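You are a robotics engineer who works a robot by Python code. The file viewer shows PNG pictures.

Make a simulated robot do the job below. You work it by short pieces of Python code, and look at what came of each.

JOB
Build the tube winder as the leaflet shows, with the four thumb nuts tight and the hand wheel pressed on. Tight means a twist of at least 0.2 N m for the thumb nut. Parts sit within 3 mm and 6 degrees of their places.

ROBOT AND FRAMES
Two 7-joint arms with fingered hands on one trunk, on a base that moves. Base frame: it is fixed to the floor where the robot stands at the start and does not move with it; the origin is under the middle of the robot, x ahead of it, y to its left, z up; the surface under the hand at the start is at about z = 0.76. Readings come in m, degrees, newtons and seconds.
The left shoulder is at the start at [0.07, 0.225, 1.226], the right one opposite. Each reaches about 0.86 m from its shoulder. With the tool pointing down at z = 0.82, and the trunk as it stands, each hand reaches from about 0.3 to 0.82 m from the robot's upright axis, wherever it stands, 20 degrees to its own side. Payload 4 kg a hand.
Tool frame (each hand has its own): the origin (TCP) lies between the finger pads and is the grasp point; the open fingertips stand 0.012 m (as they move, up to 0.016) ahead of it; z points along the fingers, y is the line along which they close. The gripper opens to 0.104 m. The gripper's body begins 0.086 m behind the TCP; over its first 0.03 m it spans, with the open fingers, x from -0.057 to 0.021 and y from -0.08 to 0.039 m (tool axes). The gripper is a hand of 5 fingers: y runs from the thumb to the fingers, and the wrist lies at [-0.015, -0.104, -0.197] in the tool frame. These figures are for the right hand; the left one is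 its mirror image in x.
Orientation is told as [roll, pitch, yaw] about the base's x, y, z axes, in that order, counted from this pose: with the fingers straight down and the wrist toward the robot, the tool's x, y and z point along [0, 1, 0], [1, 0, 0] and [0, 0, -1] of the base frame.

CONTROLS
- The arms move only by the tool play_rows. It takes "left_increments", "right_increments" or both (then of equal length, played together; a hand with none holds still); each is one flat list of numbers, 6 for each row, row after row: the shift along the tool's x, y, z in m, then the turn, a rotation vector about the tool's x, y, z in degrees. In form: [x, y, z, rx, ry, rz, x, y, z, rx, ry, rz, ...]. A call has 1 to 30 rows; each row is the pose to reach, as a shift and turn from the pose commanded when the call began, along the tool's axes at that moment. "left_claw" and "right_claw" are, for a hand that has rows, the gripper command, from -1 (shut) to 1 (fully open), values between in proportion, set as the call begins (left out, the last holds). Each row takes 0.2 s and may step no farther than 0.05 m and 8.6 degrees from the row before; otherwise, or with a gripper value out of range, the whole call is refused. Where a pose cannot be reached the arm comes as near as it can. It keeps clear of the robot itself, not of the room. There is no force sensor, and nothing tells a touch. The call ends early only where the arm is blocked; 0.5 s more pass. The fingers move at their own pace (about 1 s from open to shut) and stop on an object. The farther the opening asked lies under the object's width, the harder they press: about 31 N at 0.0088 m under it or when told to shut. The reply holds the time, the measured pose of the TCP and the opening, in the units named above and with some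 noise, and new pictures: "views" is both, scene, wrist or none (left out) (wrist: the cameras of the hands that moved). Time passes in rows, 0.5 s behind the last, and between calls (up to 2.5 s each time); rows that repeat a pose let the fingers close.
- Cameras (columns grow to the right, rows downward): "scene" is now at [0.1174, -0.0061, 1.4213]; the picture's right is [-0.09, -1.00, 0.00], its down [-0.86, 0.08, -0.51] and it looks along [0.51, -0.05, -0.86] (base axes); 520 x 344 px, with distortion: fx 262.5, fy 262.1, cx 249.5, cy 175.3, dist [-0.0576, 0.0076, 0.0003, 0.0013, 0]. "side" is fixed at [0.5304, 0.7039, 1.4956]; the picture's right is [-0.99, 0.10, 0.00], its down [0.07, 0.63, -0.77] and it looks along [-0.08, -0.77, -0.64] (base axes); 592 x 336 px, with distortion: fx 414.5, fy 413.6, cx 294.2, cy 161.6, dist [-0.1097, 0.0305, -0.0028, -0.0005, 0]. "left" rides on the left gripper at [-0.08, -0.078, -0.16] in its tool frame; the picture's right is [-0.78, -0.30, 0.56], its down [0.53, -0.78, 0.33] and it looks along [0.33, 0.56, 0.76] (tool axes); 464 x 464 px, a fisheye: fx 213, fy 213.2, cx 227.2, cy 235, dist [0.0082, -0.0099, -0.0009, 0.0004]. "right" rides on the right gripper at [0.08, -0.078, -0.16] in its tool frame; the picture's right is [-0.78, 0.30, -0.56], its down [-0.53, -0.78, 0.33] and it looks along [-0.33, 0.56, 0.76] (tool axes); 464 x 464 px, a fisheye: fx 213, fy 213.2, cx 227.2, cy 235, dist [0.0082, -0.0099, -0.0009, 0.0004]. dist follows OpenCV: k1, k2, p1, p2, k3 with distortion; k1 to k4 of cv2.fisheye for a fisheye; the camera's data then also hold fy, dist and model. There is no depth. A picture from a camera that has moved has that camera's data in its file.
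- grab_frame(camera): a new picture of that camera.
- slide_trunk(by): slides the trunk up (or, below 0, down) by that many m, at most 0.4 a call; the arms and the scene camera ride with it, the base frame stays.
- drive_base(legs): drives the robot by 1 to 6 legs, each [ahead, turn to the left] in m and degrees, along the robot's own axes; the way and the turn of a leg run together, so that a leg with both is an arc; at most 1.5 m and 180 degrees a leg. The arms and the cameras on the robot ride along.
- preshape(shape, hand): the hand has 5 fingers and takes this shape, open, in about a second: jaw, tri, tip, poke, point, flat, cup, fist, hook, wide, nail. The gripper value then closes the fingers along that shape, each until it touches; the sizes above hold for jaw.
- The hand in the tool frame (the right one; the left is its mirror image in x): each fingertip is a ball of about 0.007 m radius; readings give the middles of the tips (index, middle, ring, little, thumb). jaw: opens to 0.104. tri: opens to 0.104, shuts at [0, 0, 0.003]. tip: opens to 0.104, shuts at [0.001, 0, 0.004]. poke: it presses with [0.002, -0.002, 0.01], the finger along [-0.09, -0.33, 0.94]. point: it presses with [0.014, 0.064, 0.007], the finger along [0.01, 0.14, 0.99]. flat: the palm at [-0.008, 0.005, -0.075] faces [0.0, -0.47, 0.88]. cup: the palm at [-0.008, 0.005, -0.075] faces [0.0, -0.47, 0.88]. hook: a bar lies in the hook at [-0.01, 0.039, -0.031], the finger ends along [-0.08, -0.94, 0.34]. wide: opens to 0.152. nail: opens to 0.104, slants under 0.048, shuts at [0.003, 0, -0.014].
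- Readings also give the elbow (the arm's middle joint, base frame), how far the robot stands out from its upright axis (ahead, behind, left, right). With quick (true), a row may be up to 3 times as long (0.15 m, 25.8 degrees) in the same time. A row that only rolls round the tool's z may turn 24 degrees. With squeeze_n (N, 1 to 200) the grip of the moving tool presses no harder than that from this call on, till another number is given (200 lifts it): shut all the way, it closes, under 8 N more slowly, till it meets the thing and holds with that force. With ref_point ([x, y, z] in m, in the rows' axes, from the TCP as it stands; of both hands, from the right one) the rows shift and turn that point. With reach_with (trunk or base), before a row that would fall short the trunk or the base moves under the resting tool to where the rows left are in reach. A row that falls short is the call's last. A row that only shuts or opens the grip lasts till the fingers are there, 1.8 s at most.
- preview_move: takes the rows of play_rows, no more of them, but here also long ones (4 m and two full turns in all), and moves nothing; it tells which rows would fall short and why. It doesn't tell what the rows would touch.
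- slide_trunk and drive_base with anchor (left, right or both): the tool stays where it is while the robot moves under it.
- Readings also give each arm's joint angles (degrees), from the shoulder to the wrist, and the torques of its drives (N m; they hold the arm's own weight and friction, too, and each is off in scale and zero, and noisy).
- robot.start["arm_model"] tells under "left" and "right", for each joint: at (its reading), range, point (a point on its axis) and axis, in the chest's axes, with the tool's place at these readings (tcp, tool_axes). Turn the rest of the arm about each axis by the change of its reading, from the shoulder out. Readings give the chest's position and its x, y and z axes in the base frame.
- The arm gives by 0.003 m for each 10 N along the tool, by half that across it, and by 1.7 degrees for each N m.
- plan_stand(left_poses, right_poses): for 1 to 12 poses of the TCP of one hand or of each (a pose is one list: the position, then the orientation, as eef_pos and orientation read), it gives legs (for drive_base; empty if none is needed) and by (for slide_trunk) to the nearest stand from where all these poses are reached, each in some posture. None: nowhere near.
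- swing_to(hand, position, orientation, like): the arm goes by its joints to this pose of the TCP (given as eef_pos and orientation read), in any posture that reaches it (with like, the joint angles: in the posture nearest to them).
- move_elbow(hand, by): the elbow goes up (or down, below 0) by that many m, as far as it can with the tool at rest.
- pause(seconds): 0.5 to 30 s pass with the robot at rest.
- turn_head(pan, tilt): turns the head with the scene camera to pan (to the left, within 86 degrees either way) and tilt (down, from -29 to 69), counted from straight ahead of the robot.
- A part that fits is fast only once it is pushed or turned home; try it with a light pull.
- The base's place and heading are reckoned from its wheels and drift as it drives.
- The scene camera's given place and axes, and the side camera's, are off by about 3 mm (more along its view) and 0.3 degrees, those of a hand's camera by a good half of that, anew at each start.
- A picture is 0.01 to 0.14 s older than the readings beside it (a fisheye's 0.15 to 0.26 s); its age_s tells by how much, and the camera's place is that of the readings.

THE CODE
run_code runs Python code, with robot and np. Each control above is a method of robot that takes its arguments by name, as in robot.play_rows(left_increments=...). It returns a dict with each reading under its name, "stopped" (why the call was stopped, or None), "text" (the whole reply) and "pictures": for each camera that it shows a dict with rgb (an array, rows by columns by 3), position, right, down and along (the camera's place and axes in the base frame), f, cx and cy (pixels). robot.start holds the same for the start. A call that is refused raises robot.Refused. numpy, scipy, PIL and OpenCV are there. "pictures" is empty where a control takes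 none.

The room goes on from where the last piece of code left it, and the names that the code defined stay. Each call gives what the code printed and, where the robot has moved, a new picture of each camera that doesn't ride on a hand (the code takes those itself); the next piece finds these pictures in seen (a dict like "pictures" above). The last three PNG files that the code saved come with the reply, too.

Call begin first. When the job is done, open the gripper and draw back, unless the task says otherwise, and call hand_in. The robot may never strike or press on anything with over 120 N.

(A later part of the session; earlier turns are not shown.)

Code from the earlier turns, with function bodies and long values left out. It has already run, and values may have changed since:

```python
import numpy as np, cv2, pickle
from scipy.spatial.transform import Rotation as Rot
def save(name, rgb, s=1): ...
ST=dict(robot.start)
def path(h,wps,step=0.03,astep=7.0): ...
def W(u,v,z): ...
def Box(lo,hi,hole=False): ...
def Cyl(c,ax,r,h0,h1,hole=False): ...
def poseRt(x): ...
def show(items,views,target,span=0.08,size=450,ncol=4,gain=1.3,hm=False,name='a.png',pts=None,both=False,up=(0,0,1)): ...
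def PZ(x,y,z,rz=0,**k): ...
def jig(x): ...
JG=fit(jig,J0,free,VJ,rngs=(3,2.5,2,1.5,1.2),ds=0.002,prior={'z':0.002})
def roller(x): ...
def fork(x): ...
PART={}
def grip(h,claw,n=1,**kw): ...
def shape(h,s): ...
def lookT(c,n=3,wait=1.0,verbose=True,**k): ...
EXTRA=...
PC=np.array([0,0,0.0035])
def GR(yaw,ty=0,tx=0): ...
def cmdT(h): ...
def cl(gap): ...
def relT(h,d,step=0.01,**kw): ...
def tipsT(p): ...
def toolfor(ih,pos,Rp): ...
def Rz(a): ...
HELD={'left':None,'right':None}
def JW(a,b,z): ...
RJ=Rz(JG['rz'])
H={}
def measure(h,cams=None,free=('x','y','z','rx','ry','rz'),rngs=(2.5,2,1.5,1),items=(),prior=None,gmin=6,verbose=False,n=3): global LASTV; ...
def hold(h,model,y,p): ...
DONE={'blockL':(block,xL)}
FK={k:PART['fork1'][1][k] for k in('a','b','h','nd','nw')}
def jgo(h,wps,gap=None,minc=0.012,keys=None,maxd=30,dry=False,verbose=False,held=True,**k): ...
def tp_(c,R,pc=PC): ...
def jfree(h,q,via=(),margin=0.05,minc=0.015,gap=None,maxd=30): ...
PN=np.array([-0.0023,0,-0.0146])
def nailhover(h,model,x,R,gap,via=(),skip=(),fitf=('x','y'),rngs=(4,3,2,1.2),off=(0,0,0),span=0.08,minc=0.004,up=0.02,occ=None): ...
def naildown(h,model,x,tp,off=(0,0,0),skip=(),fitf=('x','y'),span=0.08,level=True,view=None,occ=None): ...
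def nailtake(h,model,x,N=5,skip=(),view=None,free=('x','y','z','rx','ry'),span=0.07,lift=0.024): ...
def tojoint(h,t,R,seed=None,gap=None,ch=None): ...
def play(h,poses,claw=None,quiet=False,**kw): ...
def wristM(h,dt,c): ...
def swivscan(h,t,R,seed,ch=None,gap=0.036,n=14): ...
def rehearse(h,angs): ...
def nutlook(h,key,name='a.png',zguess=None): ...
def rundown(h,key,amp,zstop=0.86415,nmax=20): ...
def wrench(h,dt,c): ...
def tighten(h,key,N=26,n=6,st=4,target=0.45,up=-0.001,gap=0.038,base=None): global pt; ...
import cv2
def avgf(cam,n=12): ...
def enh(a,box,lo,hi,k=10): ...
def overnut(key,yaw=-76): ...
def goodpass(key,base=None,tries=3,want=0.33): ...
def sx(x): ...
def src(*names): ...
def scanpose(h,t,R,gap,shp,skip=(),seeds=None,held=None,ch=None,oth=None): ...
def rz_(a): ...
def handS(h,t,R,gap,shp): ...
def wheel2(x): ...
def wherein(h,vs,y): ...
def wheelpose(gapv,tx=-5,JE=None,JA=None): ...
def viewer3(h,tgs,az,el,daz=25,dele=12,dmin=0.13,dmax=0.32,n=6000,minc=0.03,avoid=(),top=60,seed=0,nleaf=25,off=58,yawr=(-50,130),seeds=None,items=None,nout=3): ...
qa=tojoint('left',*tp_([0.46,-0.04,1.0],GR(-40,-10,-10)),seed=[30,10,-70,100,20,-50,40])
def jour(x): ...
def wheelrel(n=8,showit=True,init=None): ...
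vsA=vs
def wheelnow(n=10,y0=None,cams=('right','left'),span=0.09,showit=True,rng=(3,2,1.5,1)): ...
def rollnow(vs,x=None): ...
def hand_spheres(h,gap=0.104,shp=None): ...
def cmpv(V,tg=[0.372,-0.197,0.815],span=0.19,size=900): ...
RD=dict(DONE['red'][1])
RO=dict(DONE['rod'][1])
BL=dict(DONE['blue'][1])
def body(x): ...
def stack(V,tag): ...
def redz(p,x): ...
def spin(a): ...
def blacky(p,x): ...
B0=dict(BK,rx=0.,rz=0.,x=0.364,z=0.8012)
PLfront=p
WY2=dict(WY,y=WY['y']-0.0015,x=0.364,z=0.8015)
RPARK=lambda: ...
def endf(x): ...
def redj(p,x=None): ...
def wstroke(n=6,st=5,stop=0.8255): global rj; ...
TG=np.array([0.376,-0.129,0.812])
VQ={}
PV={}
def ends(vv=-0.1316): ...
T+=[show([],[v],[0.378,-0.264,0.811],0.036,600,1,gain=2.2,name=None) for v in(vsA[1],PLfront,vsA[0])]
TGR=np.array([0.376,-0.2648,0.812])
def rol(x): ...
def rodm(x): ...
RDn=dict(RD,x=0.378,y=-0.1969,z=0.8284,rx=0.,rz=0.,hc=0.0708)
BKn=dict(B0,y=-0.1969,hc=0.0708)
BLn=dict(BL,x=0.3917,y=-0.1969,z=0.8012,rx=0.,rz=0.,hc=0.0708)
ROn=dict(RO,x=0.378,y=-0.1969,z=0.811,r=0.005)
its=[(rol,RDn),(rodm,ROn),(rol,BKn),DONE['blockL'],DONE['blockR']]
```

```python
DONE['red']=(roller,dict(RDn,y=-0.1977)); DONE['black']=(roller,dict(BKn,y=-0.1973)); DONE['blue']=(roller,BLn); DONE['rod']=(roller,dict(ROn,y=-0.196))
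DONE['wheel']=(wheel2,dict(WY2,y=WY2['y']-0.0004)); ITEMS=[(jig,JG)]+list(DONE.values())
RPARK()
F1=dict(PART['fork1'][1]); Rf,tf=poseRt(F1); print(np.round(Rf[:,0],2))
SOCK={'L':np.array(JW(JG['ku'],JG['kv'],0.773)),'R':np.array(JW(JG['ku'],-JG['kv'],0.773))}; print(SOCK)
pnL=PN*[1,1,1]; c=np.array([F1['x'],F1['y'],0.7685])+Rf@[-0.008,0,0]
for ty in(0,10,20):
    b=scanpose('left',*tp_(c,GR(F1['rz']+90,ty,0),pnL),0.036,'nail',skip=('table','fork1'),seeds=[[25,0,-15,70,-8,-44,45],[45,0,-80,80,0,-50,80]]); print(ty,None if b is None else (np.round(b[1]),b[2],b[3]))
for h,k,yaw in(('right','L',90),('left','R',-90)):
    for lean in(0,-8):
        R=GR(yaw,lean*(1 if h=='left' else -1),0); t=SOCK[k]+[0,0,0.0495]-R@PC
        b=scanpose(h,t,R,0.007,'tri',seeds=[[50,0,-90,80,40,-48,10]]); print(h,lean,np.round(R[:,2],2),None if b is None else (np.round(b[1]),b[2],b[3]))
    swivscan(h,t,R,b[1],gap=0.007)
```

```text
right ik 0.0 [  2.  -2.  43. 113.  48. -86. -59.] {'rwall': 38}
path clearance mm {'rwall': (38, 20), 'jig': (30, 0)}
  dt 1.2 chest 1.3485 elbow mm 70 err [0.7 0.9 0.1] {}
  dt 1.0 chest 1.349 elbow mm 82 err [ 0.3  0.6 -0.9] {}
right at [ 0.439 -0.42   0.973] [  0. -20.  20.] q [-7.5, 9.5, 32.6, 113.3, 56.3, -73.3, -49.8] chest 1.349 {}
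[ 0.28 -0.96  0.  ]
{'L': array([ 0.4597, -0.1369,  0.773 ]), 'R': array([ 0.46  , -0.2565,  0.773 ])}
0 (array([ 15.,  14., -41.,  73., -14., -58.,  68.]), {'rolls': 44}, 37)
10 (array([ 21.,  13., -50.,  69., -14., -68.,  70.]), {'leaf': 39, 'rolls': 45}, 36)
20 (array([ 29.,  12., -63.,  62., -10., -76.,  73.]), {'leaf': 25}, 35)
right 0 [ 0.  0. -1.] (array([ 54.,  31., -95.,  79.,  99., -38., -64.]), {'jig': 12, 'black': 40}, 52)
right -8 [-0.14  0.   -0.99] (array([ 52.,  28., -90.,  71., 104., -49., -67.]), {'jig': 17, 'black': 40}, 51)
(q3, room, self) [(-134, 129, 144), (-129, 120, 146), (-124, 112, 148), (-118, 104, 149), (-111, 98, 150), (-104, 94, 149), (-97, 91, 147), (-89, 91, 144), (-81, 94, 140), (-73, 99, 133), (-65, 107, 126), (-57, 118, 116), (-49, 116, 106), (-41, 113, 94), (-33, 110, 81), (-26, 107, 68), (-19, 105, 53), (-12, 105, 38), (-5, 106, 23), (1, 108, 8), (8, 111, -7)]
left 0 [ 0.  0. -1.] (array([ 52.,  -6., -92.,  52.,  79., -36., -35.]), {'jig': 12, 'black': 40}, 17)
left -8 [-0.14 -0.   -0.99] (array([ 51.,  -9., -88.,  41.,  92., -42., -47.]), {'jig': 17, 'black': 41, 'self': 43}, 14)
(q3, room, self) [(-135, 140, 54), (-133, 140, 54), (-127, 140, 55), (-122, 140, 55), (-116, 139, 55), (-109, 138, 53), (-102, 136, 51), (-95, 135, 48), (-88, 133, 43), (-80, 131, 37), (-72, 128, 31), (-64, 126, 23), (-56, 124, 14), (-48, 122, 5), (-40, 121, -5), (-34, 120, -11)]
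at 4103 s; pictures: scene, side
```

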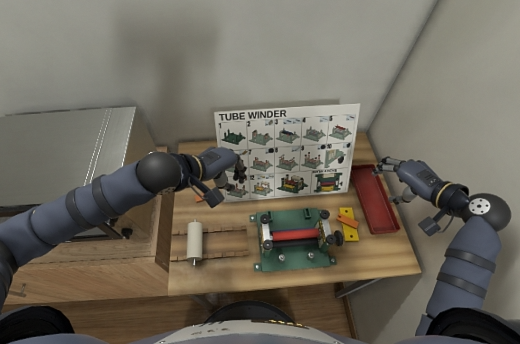

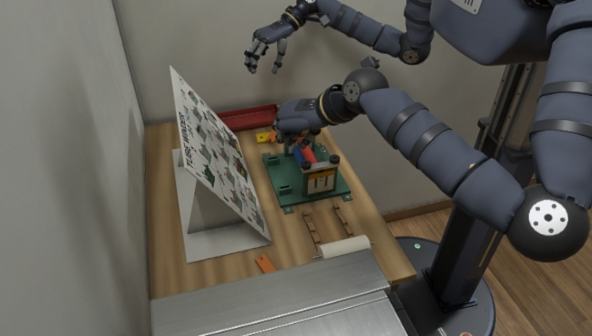

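```python
def recvR(Rf,giver):
    z=-Rf[:,0]; y=Rf[:,2]; return np.column_stack([np.cross(y,z),y,z])
for ty in(0,8,15):
  for offx in(-0.004,-0.008,-0.012):
    RL=GR(F1['rz']+90,ty,0); tL=tf+Rf@[offx,0,0.0075]-RL@pnL
    RR=recvR(Rf,'left'); tR=tf+Rf@[F1['a']-0.017,0,F1['h']/2]-RR@PC
    o=[]
    for gl,gr in((0.022,0.005),(0.022,0.025),(0.036,0.005)):
        A,ra=handS('left',tL,RL,gl,'nail'); B,rb=handS('right',tR,RR,gr,'tri')
        o.append(round(float(1000*(np.linalg.norm(A[:,None]-B[None],axis=2)-ra[:,None]-rb[None]).min()),1))
    print(ty,offx,o)
shape('left','nail')
R=GR(F1['rz']+90,6,0); OFFX=(-0.010,0,0)
q=tojoint('left',*tp_(tf+[-0.01,0.02,0.11],R,pnL),seed=[20,13,-45,75,-14,-65,70],gap=0.036); jfree('left',q)
F1,tp,c=nailhover('left',fork,F1,R,0.036,fitf=('x','y','rz'),off=OFFX,span=0.10)
```

```text
0 -0.004 [8.4, 12.8, 12.0]
0 -0.008 [11.9, 15.9, 15.1]
0 -0.012 [15.6, 19.1, 18.4]
8 -0.004 [8.4, 12.9, 12.0]
8 -0.008 [12.0, 15.9, 15.2]
8 -0.012 [15.7, 19.2, 18.5]
15 -0.004 [8.5, 12.0, 12.1]
15 -0.008 [12.1, 15.9, 15.2]
15 -0.012 [15.7, 19.2, 18.5]
left ik 0.0 [ 18.  21. -43.  94.  -8. -81.  62.] {}
path clearance mm {'leaf': (31, 4)}
left at [0.544 0.091 0.857] [ 6.  0. 16.] q [18.0, 21.0, -43.3, 93.9, -7.9, -80.6, 62.3] chest 1.3499 {}
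path clearance mm {'table': (20, 3), 'fork1': (15, 3)}
  end q [ 18.  15. -44.  76. -14. -67.  67.] elbow [0.223 0.242 1.047] ik 0.0
left at [0.552 0.081 0.774] [ 6.  0. 16.] q [17.3, 14.6, -44.1, 75.8, -14.4, -66.9, 66.6] chest 1.3496 {'table': 20, 'fork1': 15}
loc left 16 med 0.081 d [-0.39  0.58 -0.64] [0.04 0.08 0.  ] tool-cmd(T) mm [-0.26 -0.19 -0.4 ] [ 0.06 -0.1  -0.04]
[[576.5  84.8 788.1]
 [526.7  71.8 788.4]]
fit n 215 med 0.1 x=555.53(0.13) y=67.59(0.14) rz=-73.93(0.33)
at 4112 s; pictures: scene, side, a.png
```

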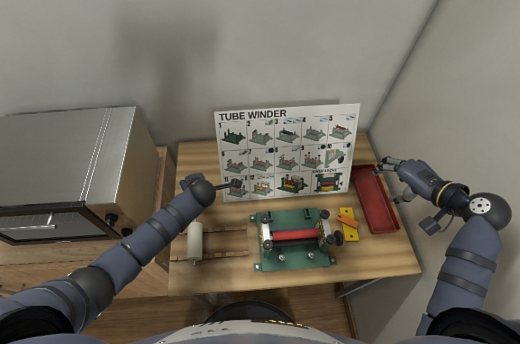

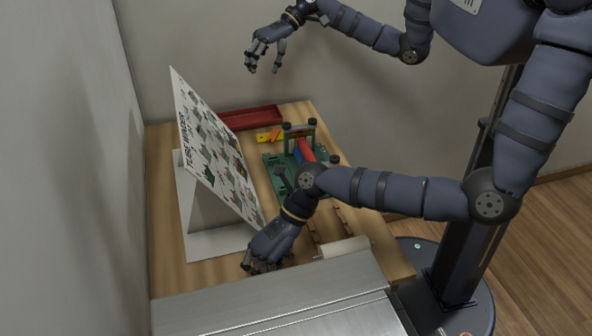

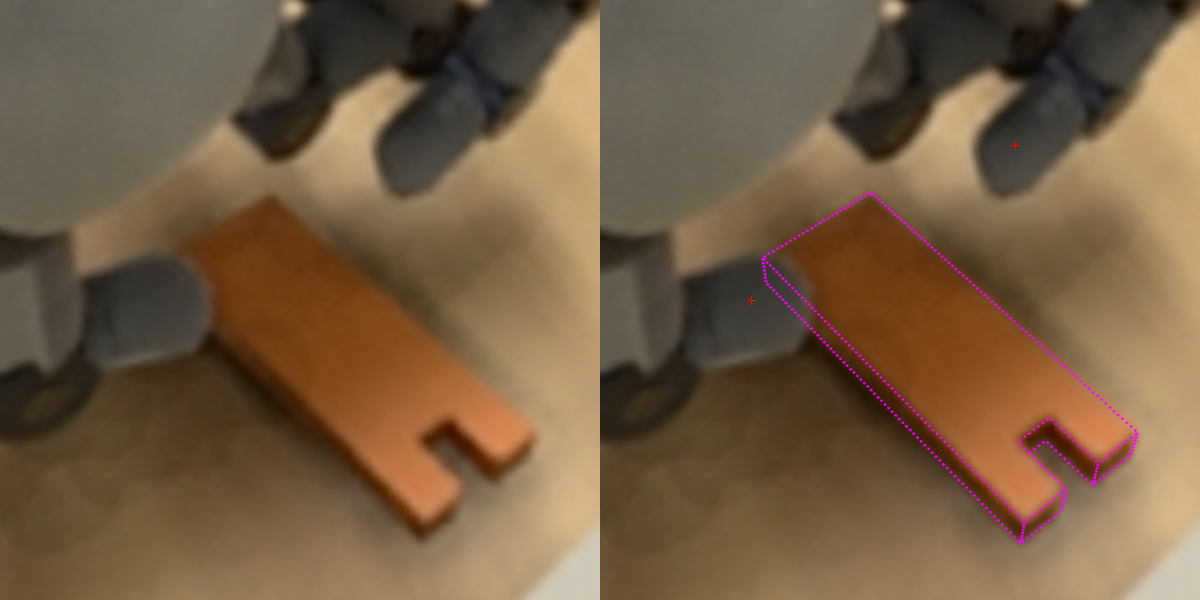

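```python
OFFX=(-0.006,0,0)
F1=naildown('left',fork,F1,tp,off=OFFX,skip=('fork1',),fitf=('x','y','rz'),span=0.10)
```

```text
loc left 14 med 0.107 d [0.28 0.2  1.23] [ 0.06  0.04 -0.01] tool-cmd(T) mm [-0.64  0.15 -0.09] [-0.02  0.2  -0.05]
fit n 172 med 0.15 x=555.71(0.19) y=67.61(0.17) rz=-74.22(0.48)
miss [ 0.5 -0.3 -0.3] [[578.5  80.2 773.7]
 [528.6  67.2 774. ]]
  2.0 mm F [-0.2 -0.   0.2] lag [ 0.6 -0.4 -1.3] gap 0.0358
  3.0 mm F [-0.2  0.   0.4] lag [ 0.4  0.6 -0.1] gap 0.0358
  4.0 mm F [ 0.3  0.  -0.3] lag [-0.1  0.1 -0.8] gap 0.0358
  5.0 mm F [ 0.3 -0.1 -1.4] lag [-0.5 -0.9 -0. ] gap 0.0358
  6.0 mm F [-0.  -0.7 -3.2] lag [-0.4 -1.1  0.9] gap 0.036
loc left 14 med 0.082 d [1.71 0.92 0.47] [0.02 0.02 0.05] tool-cmd(T) mm [ 0.01 -0.38  0.65] [-0.02  0.09 -0.01]
[[579.1  79.7 768.5]
 [529.3  66.7 768.6]] part [554.1  73.4 768.5]
at 4121 s; pictures: scene, side, a.png
```

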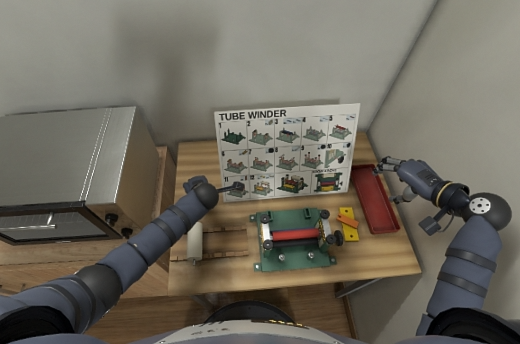

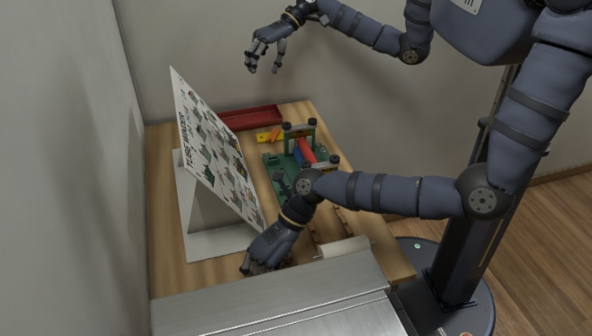

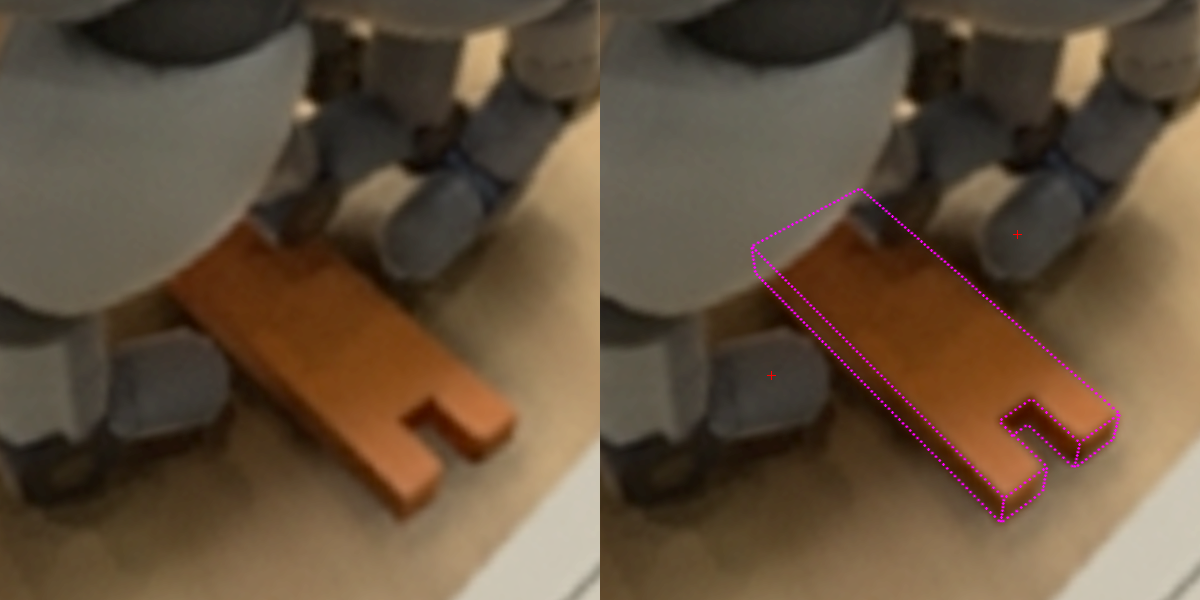

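```python
y,vs=nailtake('left',fork,F1,N=5,skip=('fork1',),span=0.10,lift=0.024)
```

```text
left pos [0.5351 0.1659 0.7542] ori [ 6.  -0.4 25.5] err mm [-0.6 -1.2  0.8] deg [ 0. -0. -0.] gap 0.0195 q [18.0, 12.5, -44.5, 70.2, -16.1, -63.4, 68.4] elb [0.1852, 0.2664, 1.0459] t 4123.4
loc left 19 med 0.071 d [2.01 0.84 0.4 ] [-0.05  0.04  0.11] tool-cmd(T) mm [ 0.09 -0.98 -0.14] [-0.02  0.23 -0.08]
gap 0.0188
at 4125 s; pictures: scene, side, a.png
```

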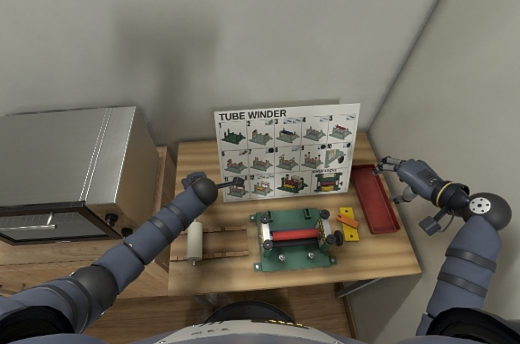

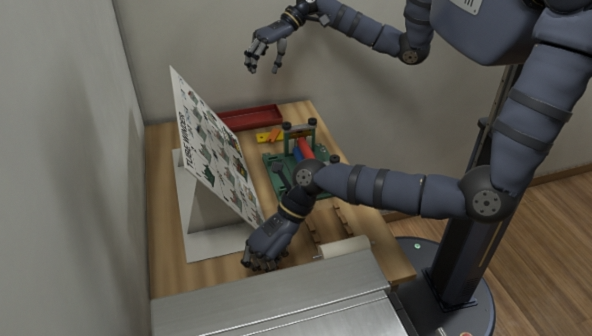

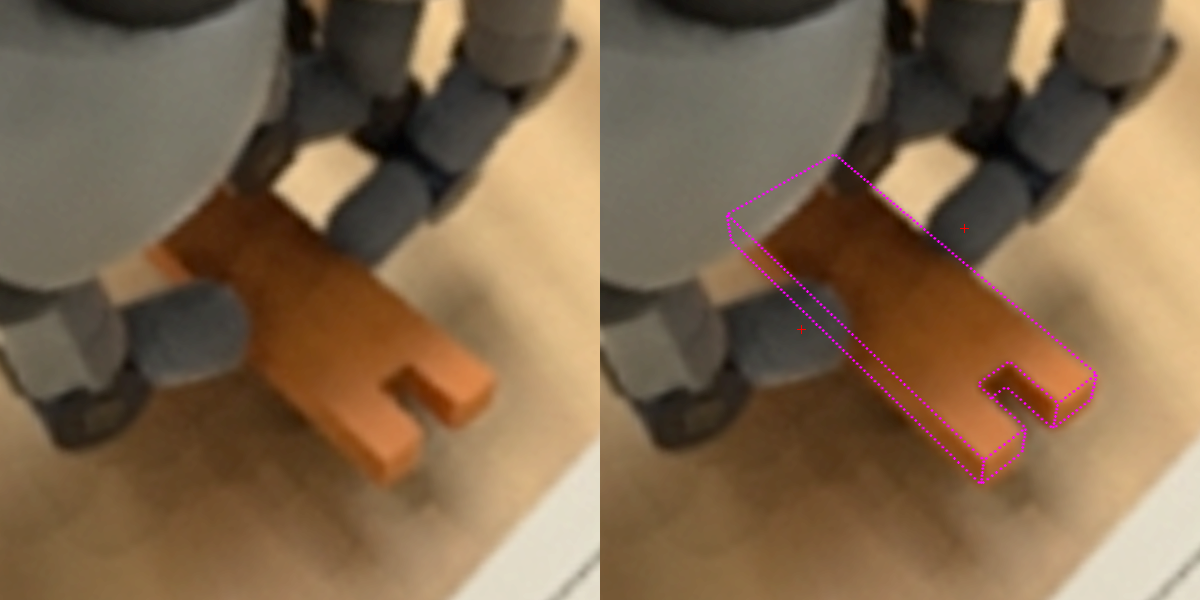

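```python
del EXTRA['fork1']
relT('left',[0,0.005,0.04],step=0.010,minc=0.005,quiet=True)
y,vs,chg=measure('left',cams=['left'],verbose=True,n=5,prior={'x':0.002,'y':0.002,'z':0.001,'rx':2,'ry':2,'rz':3}); print(chg)
ihL=H['left'][2]; print(np.round(ihL[0]*1000,1),np.round(ihL[1],2))
def forkR(psi,beta,side):
    "side=+1: giver on the left"
    b=np.radians(beta); x=np.array([0,-side*np.cos(b),np.sin(b)]); z=np.array([0,side*np.sin(b),np.cos(b)])
    return Rz(psi)@np.column_stack([x,np.cross(z,x),z])
CF=np.array([0.47,-0.05,0.96])
for psi in(0,-20,-40):
  for beta in(35,50):
    Rf=forkR(psi,beta,1); tL,RL=toolfor(ihL,CF,Rf); RR=recvR(Rf,'left'); tR=CF+Rf@[F1['a']-0.017,0,F1['h']/2]-RR@PC
    bL=scanpose('left',tL,RL,0.02,'nail',seeds=[[-5,12,-26,113,19,-48,46],[10,30,-40,110,40,-40,10]]); bR=scanpose('right',tR,RR,0.02,'tri',seeds=[[20,30,-70,100,90,-30,-60],[10,30,-40,110,60,-20,0]])
    print(psi,beta,*[None if b is None else (np.round(b[1]),b[2],b[3]) for b in(bL,bR)])
```

```text
loc left 25 med 0.068 d [0.69 0.39 0.1 ] [-0.02  0.06  0.01] tool-cmd(T) mm [0.12 0.99 0.18] [-0.02  0.2  -0.04]
fit n 148 med 0.12 x=555.26(0.41) y=73.43(0.51) z=824.01(0.81) rx=-0.14(1.27) ry=0.92(1.10) rz=-0.24(0.79)
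0.0008011417865225961
[-8.  -1.2 -7.3] [[-0.99 -0.01  0.1 ]
 [-0.01  1.    0.02]
 [-0.1   0.02 -0.99]]
0 35 (array([ -2.,  10., -27., 117.,   6., -64.,  47.]), {}, 27) (array([  22.,   19.,  -34.,   72.,  123.,  -71., -100.]), {}, 41)
0 50 (array([ -5.,  15., -23., 114.,  21., -48.,  46.]), {}, 30) (array([ 29.,  27., -46.,  83., 115., -59., -86.]), {}, 49)
-20 35 (array([  9.,  22., -32., 112.,  32., -60.,  32.]), {}, 32) (array([  11.,   28.,  -38.,   90.,  131.,  -42., -104.]), {}, 33)
-20 50 (array([  4.,  20., -24., 106.,  50., -53.,  22.]), {}, 38) (array([ 18.,  32., -46.,  99., 103., -34., -72.]), {}, 45)
-40 35 (array([ 30.,  36., -54., 103.,  61., -48.,  20.]), {}, 41) (array([  -4.,   22.,  -31.,  102.,  121.,  -22., -105.]), {}, 42)
-40 50 (array([ 43.,  42., -74.,  94.,  97., -31.,   5.]), {}, 50) (array([  7.,  31., -43., 110.,  52., -18., -26.]), {}, 34)
at 4128 s; pictures: scene, side
```

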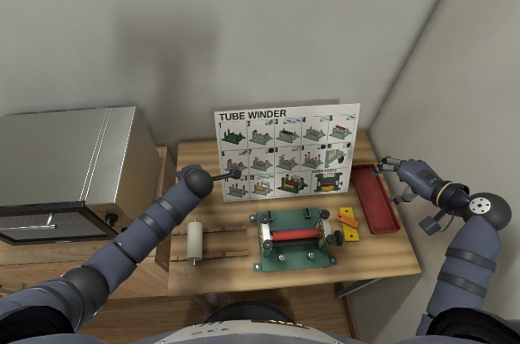

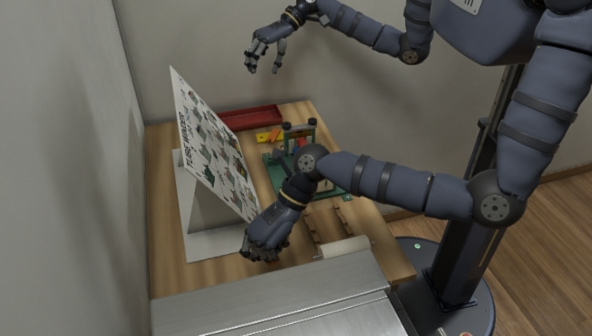

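```python
CF=np.array([0.47,-0.04,0.935]); Rf=forkR(-15,42,1); tL,RL=toolfor(ihL,CF,Rf)
jgo('left',[(np.array([0.51,0.04,0.88]),GR(5,-8,0)),(tL,RL)],maxd=15)
RR=recvR(Rf,'left'); tR=CF+Rf@[F1['a']-0.017,0,F1['h']/2]-RR@PC
grip('right',cl(0.026),1,quiet=True)
qR=tojoint('right',tR-0.05*RR[:,2],RR,seed=[16,28,-42,92,115,-42,-88]); jfree('right',qR)
y,vs,chg=measure('left',verbose=True,n=5,rngs=(4,3,2,1.2),prior={'x':0.003,'y':0.003,'z':0.003,'rx':4,'ry':4,'rz':4}); print(chg,ST['left_finger_gap'])
show([(fork,y)],vs,CF,0.11,550,2,gain=1.5,both=True)
```

```text
path clearance mm {'leaf': (29, 1)}
  end q [ 10.  31. -40. 108.  34. -44.  45.] elbow [0.185 0.336 1.069] ik 0.0
left at [ 0.472 -0.038  0.924] [-36.1  -0.6 -13.9] q [9.7, 31.0, -39.4, 108.1, 34.6, -44.6, 43.8] chest 1.3496 {}
right ik 0.0 [ 14.  32. -37.  94. 120. -46. -90.] {}
path clearance mm {'rwall': (39, 0), 'arm': (31, 13)}
right at [ 0.457 -0.087  0.984] [ -0. -48.  75.] q [12.6, 30.3, -34.8, 93.6, 118.0, -48.1, -89.3] chest 1.3496 {}
loc left 67 med 0.057 d [-0.07  1.71 -0.81] [0.01 0.13 0.  ] tool-cmd(T) mm [-0.39  0.58 -0.31] [ 0.17  0.2  -0.12]
loc right 62 med 0.049 d [-0.8   1.46 -1.24] [-0.08  0.1   0.03] tool-cmd(T) mm [ 0.36  1.14 -1.2 ] [0.07 0.08 0.04]
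fit n 345 med 0.22 x=470.26(0.16) y=-40.25(0.20) z=933.43(0.19) rx=-0.12(0.52) ry=-0.73(0.59) rz=0.33(0.54)
0.0016243374277348024 0.0187
at 4139 s; pictures: scene, side, a.png
```

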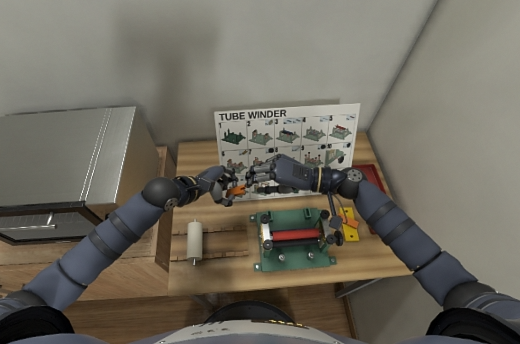

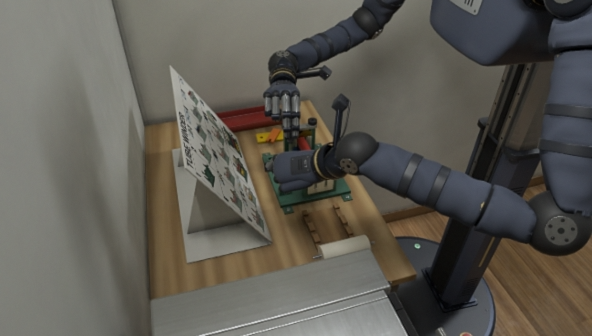

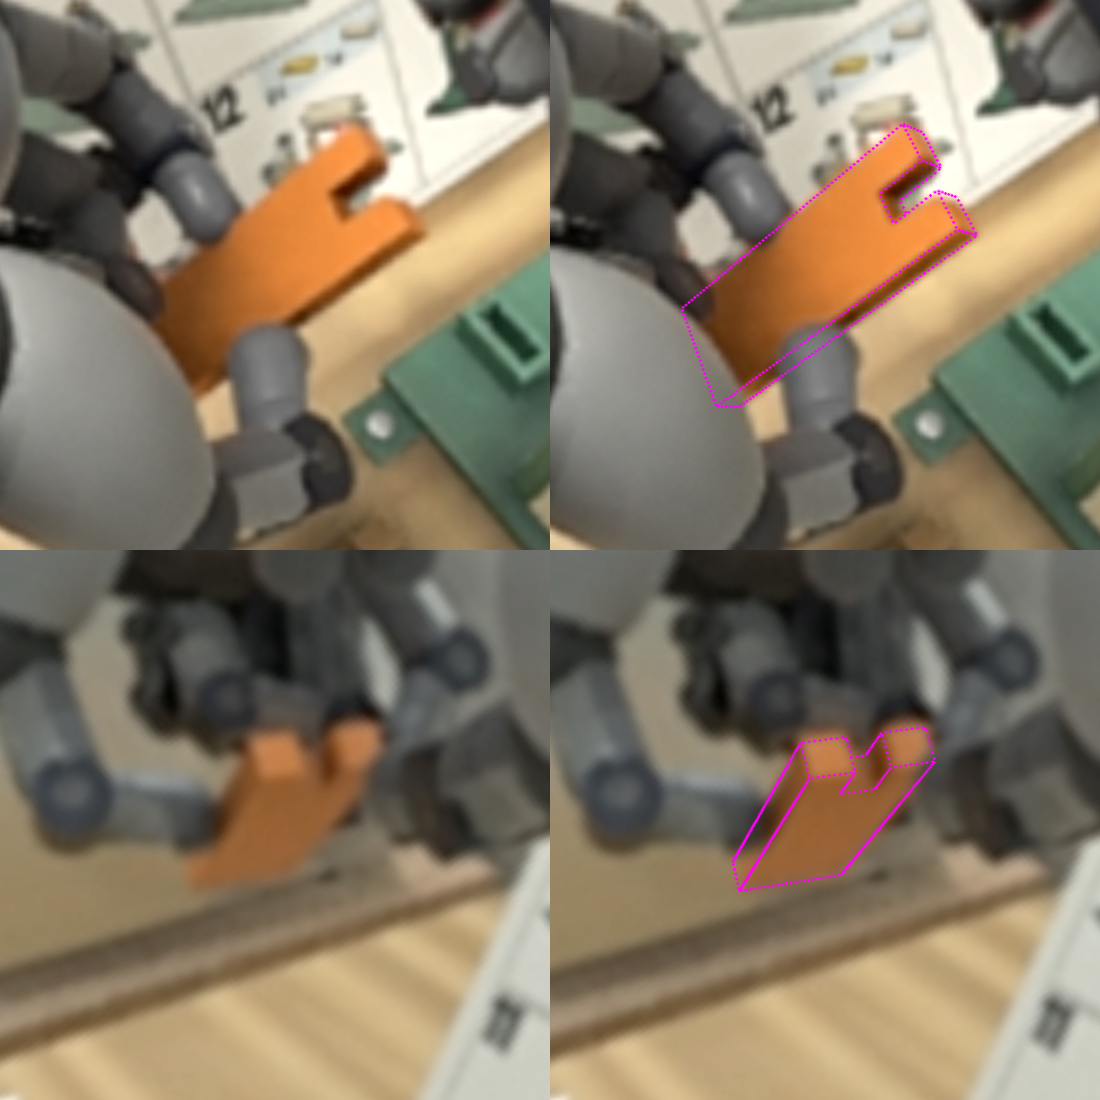

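```python
def forkrecv(h,y,vs,depth=0.017):
    v=vs[0] if vs[0]['hand']==h else vs[1]
    Rf,tf=poseRt(y); RR=recvR(Rf,None); t,R=cmdT(h); off=v['true'][0]-t; dRt=R@v['true'][1].T
    tR=tf+Rf@[y['a']-depth,0,y['h']/2]-RR@PC-off
    jgo(h,[(tR-0.025*RR[:,2],dRt@RR),(tR,dRt@RR)],minc=0.004,step=0.0125)
def forktips(h,vs,y):
    v=vs[0] if vs[0]['hand']==h else vs[1]; Rf,tf=poseRt(y); P=(tipsT(v)[[0,1,4]]-tf)@Rf-[0,0,y['h']/2]; t,R=v['true']
    print('tips in fork frame',np.round(P*1000,1).tolist(),'TCP',np.round(((t+R@PC-tf)@Rf-[0,0,y['h']/2])*1000,1),'turn',np.round(np.degrees(Rot.from_matrix(recvR(Rf,None).T@R).as_rotvec()),1))
forkrecv('right',y,vs)
y,vs,chg=measure('left',verbose=True,n=5); print(chg); forktips('right',vs,y)
show([(fork,y)],vs,CF,0.11,550,2,gain=1.5,both=True,pts=list(tipsT(vs[1])[[0,1,4]]))
```

```text
path clearance mm {'arm': (13, 3)}
  end q [ 14.  24. -37.  86. 116. -48. -95.] elbow [ 0.148 -0.397  1.055] ik 0.0
right at [ 0.467 -0.053  0.95 ] [ -0.9 -48.1  75.8] q [13.7, 23.3, -36.5, 85.7, 116.0, -48.3, -94.4] chest 1.3496 {}
loc left 49 med 0.037 d [-0.24  1.5  -0.75] [0.05 0.11 0.  ] tool-cmd(T) mm [-0.53  0.58 -0.26] [ 0.19  0.19 -0.12]
loc right 43 med 0.042 d [-0.69  1.63 -0.52] [-0.    0.03  0.02] tool-cmd(T) mm [ 0.03  1.12 -0.77] [ 0.07  0.2  -0.17]
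fit n 263 med 0.3 x=470.04(0.18) y=-41.06(0.27) z=933.55(0.22) rx=0.49(0.47) ry=0.78(0.75) rz=-1.68(0.80)
0.000809891023070859
tips in fork frame [[15.0, -10.1, 20.2], [14.7, 9.1, 21.3], [15.4, 0.3, -19.8]] TCP [15.4 -0.2  0.8] turn [ 0.3  0.6 -1.6]
at 4141 s; pictures: scene, side, a.png
```

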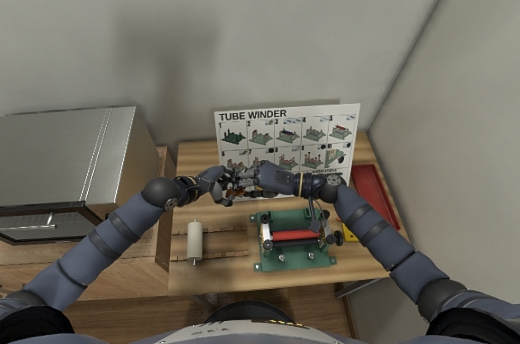

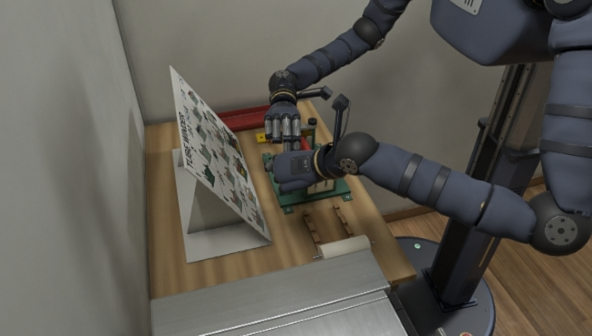

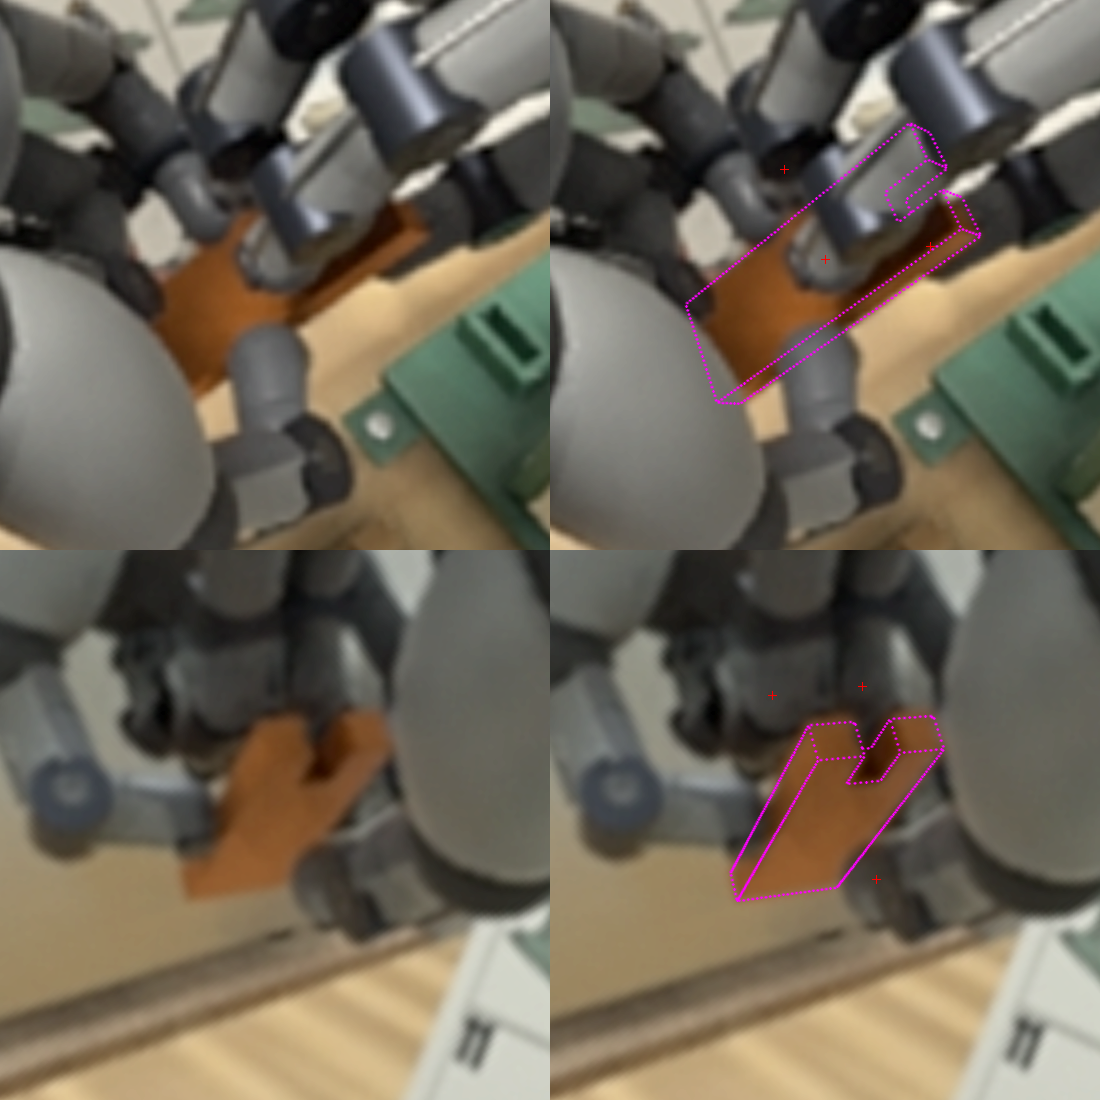

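```python
grip('right',cl(0.014),1,quiet=True); grip('right',-1,2,squeeze_n=4); grip('right',-1,2,squeeze_n=9)
y,vs,chg=measure('left',verbose=False,n=5); print(chg); forktips('right',vs,y)
assert 0.002<ST['right_finger_gap']<0.009
grip('left',cl(0.036),3)
hold('right',fork,y,vs[1]); HELD['left']=None; H['left']=None
t,R=cmdT('left'); Rf,tf=poseRt(y)
play('left',path('left',[(W(*(t+0.03*Rf[:,2]-0.015*Rf[:,0])),None)],step=0.007),quiet=True)
y,vs,chg=measure('right',verbose=True,n=6,rngs=(4,3,2,1.2),prior={'x':0.003,'y':0.003,'z':0.003,'rx':4,'ry':4,'rz':4}); print(chg); forktips('right',vs,y)
show([(fork,y)],vs,CF,0.11,550,2,gain=1.5,both=True,pts=list(tipsT(vs[0])[[0,1,4]]))
```

```text
right pos [0.4703 0.0263 0.949 ] ori [ -0.6 -48.4  85.2] err mm [-0.8  1.  -1. ] deg [0.3 0.2 0. ] gap 0.0031 q [13.5, 23.4, -36.5, 85.9, 115.9, -48.2, -94.3] elb [0.2126, -0.3646, 1.0541] t 4142.9
right pos [0.4703 0.0263 0.9488] ori [ -0.6 -48.4  85.2] err mm [-0.8  1.  -1.2] deg [0.3 0.2 0. ] gap 0.0027 q [13.5, 23.4, -36.5, 85.9, 115.9, -48.2, -94.3] elb [0.2126, -0.3646, 1.0541] t 4143.7
0.00011741664374887527
tips in fork frame [[14.7, -8.1, 9.9], [14.7, 8.8, 11.3], [15.9, 0.5, -7.8]] TCP [15.2 -0.2  1. ] turn [ 0.3  0.6 -0.2]
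left pos [0.4734 0.0401 0.9239] ori [-36.   -0.5  -4.4] err mm [-0.2 -0.6 -0.6] deg [ 0.1  0.1 -0.1] gap 0.0363 q [9.6, 31.0, -39.3, 108.1, 34.7, -44.6, 43.9] elb [0.1263, 0.3602, 1.0675] t 4146.6
loc right 46 med 0.037 d [-0.69  1.76 -0.58] [-0.01  0.04  0.02] tool-cmd(T) mm [ 0.25  1.32 -1.03] [ 0.07  0.21 -0.17]
loc left 75 med 0.06 d [0.84 1.45 0.17] [-0.1   0.07 -0.04] tool-cmd(T) mm [-0.44  1.08  0.07] [ 0.19  0.18 -0.11]
fit n 235 med 0.13 x=470.44(0.14) y=-40.69(0.25) z=932.19(0.26) rx=-0.99(0.55) ry=-0.68(0.79) rz=1.29(0.71)
0.0012409615903085124
tips in fork frame [[16.2, -9.9, 10.7], [16.1, 9.0, 11.4], [16.2, -0.5, -8.1]] TCP [16.3 -0.2  1.3] turn [-0.5  0.2  1.3]
at 4149 s; pictures: scene, side, a.png
```

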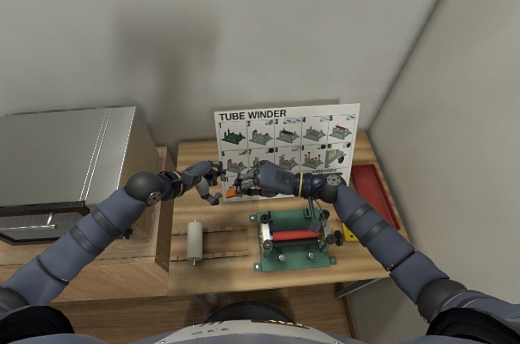

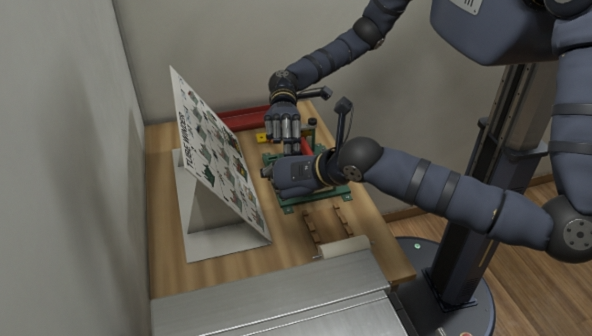

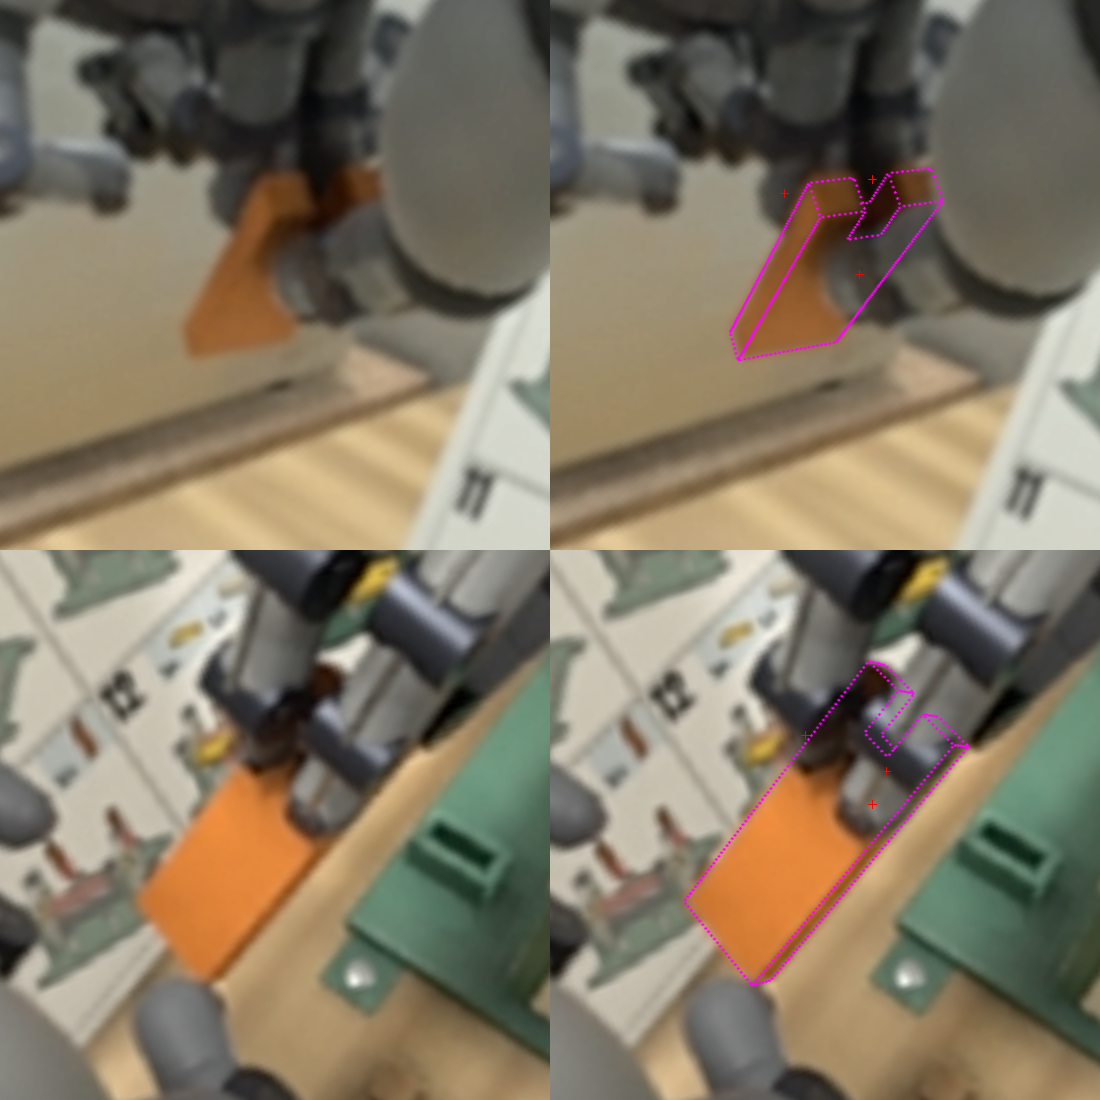

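```python
t,R=cmdT('left'); jgo('left',[(t+[-0.01,0.07,0.02],R)],minc=0.012)
def forkpose(k,zb):
    "fork pose with its foot at height zb over socket k"
    s=1 if k=='L' else -1; x=np.array([0,0,1.]); z=RJ@np.array([0,s,0.]); Rp=np.column_stack([x,np.cross(z,x),z])
    return np.r_[SOCK[k][:2],zb+FK['a']]-z*FK['h']/2,Rp
print(sx(FK))
pos,Rp=forkpose('L',0.805); t1,R1=toolfor(H['right'][2],pos,Rp)
jgo('right',[(t1+[0.01,0.02,0.08],R1),(t1+[0,0,0.03],R1),(t1,R1)],minc=0.008,maxd=18)
grip('left',cl(0.01),1,quiet=True)
t2,R2=toolfor(H['right'][2],*forkpose('L',0.773))
tg=[SOCK['L']+[-0.012,0.006,0.02],SOCK['L']+[0.012,0.006,0.02],SOCK['L']+[0,0.006,0.04]]
qs=viewer3('left',tg,112,24,daz=20,dele=10,dmin=0.10,dmax=0.2,n=15000,minc=0.025,avoid=[(t2,R2),(t1,R1)],top=80,items=ITEMS,nout=3)
```

```text
path clearance mm {'arm': (36, 0)}
  end q [  6.  49. -33. 114.  52. -39.  38.] elbow [0.167 0.419 1.129] ik 0.0
left at [0.47  0.062 0.957] [-36.1  -0.6 -13.9] q [6.4, 49.2, -33.3, 114.3, 52.5, -39.0, 38.3] chest 1.3496 {}
{'a': 0.0327, 'b': 0.012, 'h': 0.0068, 'nd': 0.0105, 'nw': 0.0034}
path clearance mm {'jig': (13, 13)}
  end q [ 35.  30. -60.  84.  76. -59. -59.] elbow [ 0.233 -0.43   1.112] ik 0.0
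right at [ 0.46  -0.136  0.858] [ 0.2 -0.5 88.8] q [34.0, 29.2, -59.3, 84.1, 76.4, -59.8, -59.9] chest 1.3499 {'jig': 13}
41 candidates
viewer d 0.159 az 129 el 26 at [ 0.566 -0.032  0.872] [ 39. -45. -61.] [ -4.   2. -17.  78. -29.  18.   2.] {'leaf': 27, 'gus': 39}
viewer d 0.176 az 131 el 25 at [ 0.544 -0.046  0.844] [ 30. -38. -62.] [  0.  12. -30.  80. -31.   8.  16.] {'leaf': 32, 'gus': 35, 'arm': 26}
viewer d 0.179 az 130 el 33 at [ 0.556 -0.035  0.865] [ -7. -55. -25.] [ -3.   2. -15.  73. -23.  26.  26.] {'leaf': 32, 'rolls': 34}
at 4156 s; pictures: scene, side
```

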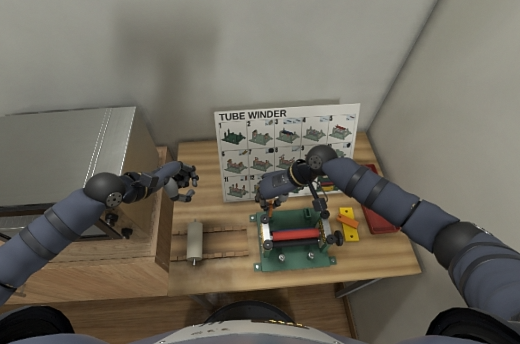

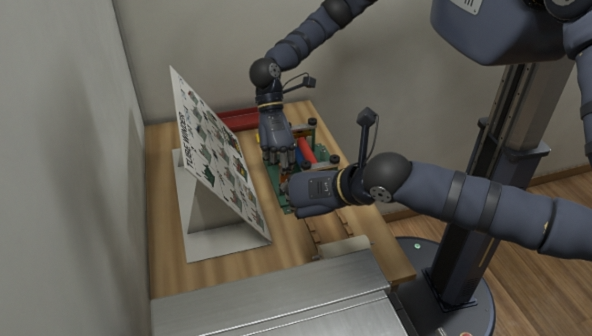

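```python
jfree('left',qs[0])
def sock(x): return [Box([-x['ka'],-x['kb'],-0.019],[x['ka'],x['kb'],0]),Box([-x['kc'],-x['kd'],-0.019],[x['kc'],x['kd'],0],True)]
SK={k:PZ(SOCK[k][0],SOCK[k][1],0.7913,0.14,ka=0.0163,kb=0.0084,kc=0.0125,kd=0.004) for k in SOCK}
y,vs,chg=measure('right',verbose=True,n=8,items=ITEMS); print(chg)
show([(fork,y),(sock,SK['L'])],vs,SOCK['L']+[0,0,0.026],0.065,600,2,gain=1.7,both=True)
```

```text
path clearance mm {'leaf': (27, 16), 'gus': (39, 16)}
left at [ 0.566 -0.032  0.872] [ 38.9 -45.4 -60.5] q [-3.6, 2.4, -17.8, 77.6, -25.3, 18.1, -1.1] chest 1.3495 {'leaf': 25}
loc right 36 med 0.06 d [-0.63  0.06 -0.18] [-0.07  0.03 -0.  ] tool-cmd(T) mm [ 0.11  0.92 -1.22] [ 0.18  0.04 -0.1 ]
loc left 58 med 0.051 d [0.24 0.6  1.31] [-0.11  0.06  0.01] tool-cmd(T) mm [ 0.85 -0.24 -0.19] [-0.   -0.04  0.09]
fit n 307 med 0.33 x=460.70(0.10) y=-139.25(0.13) z=836.04(0.15) rx=0.61(0.35) ry=-0.40(0.27) rz=-1.34(0.61)
0.0009845609590899411
at 4161 s; pictures: scene, side, a.png
```

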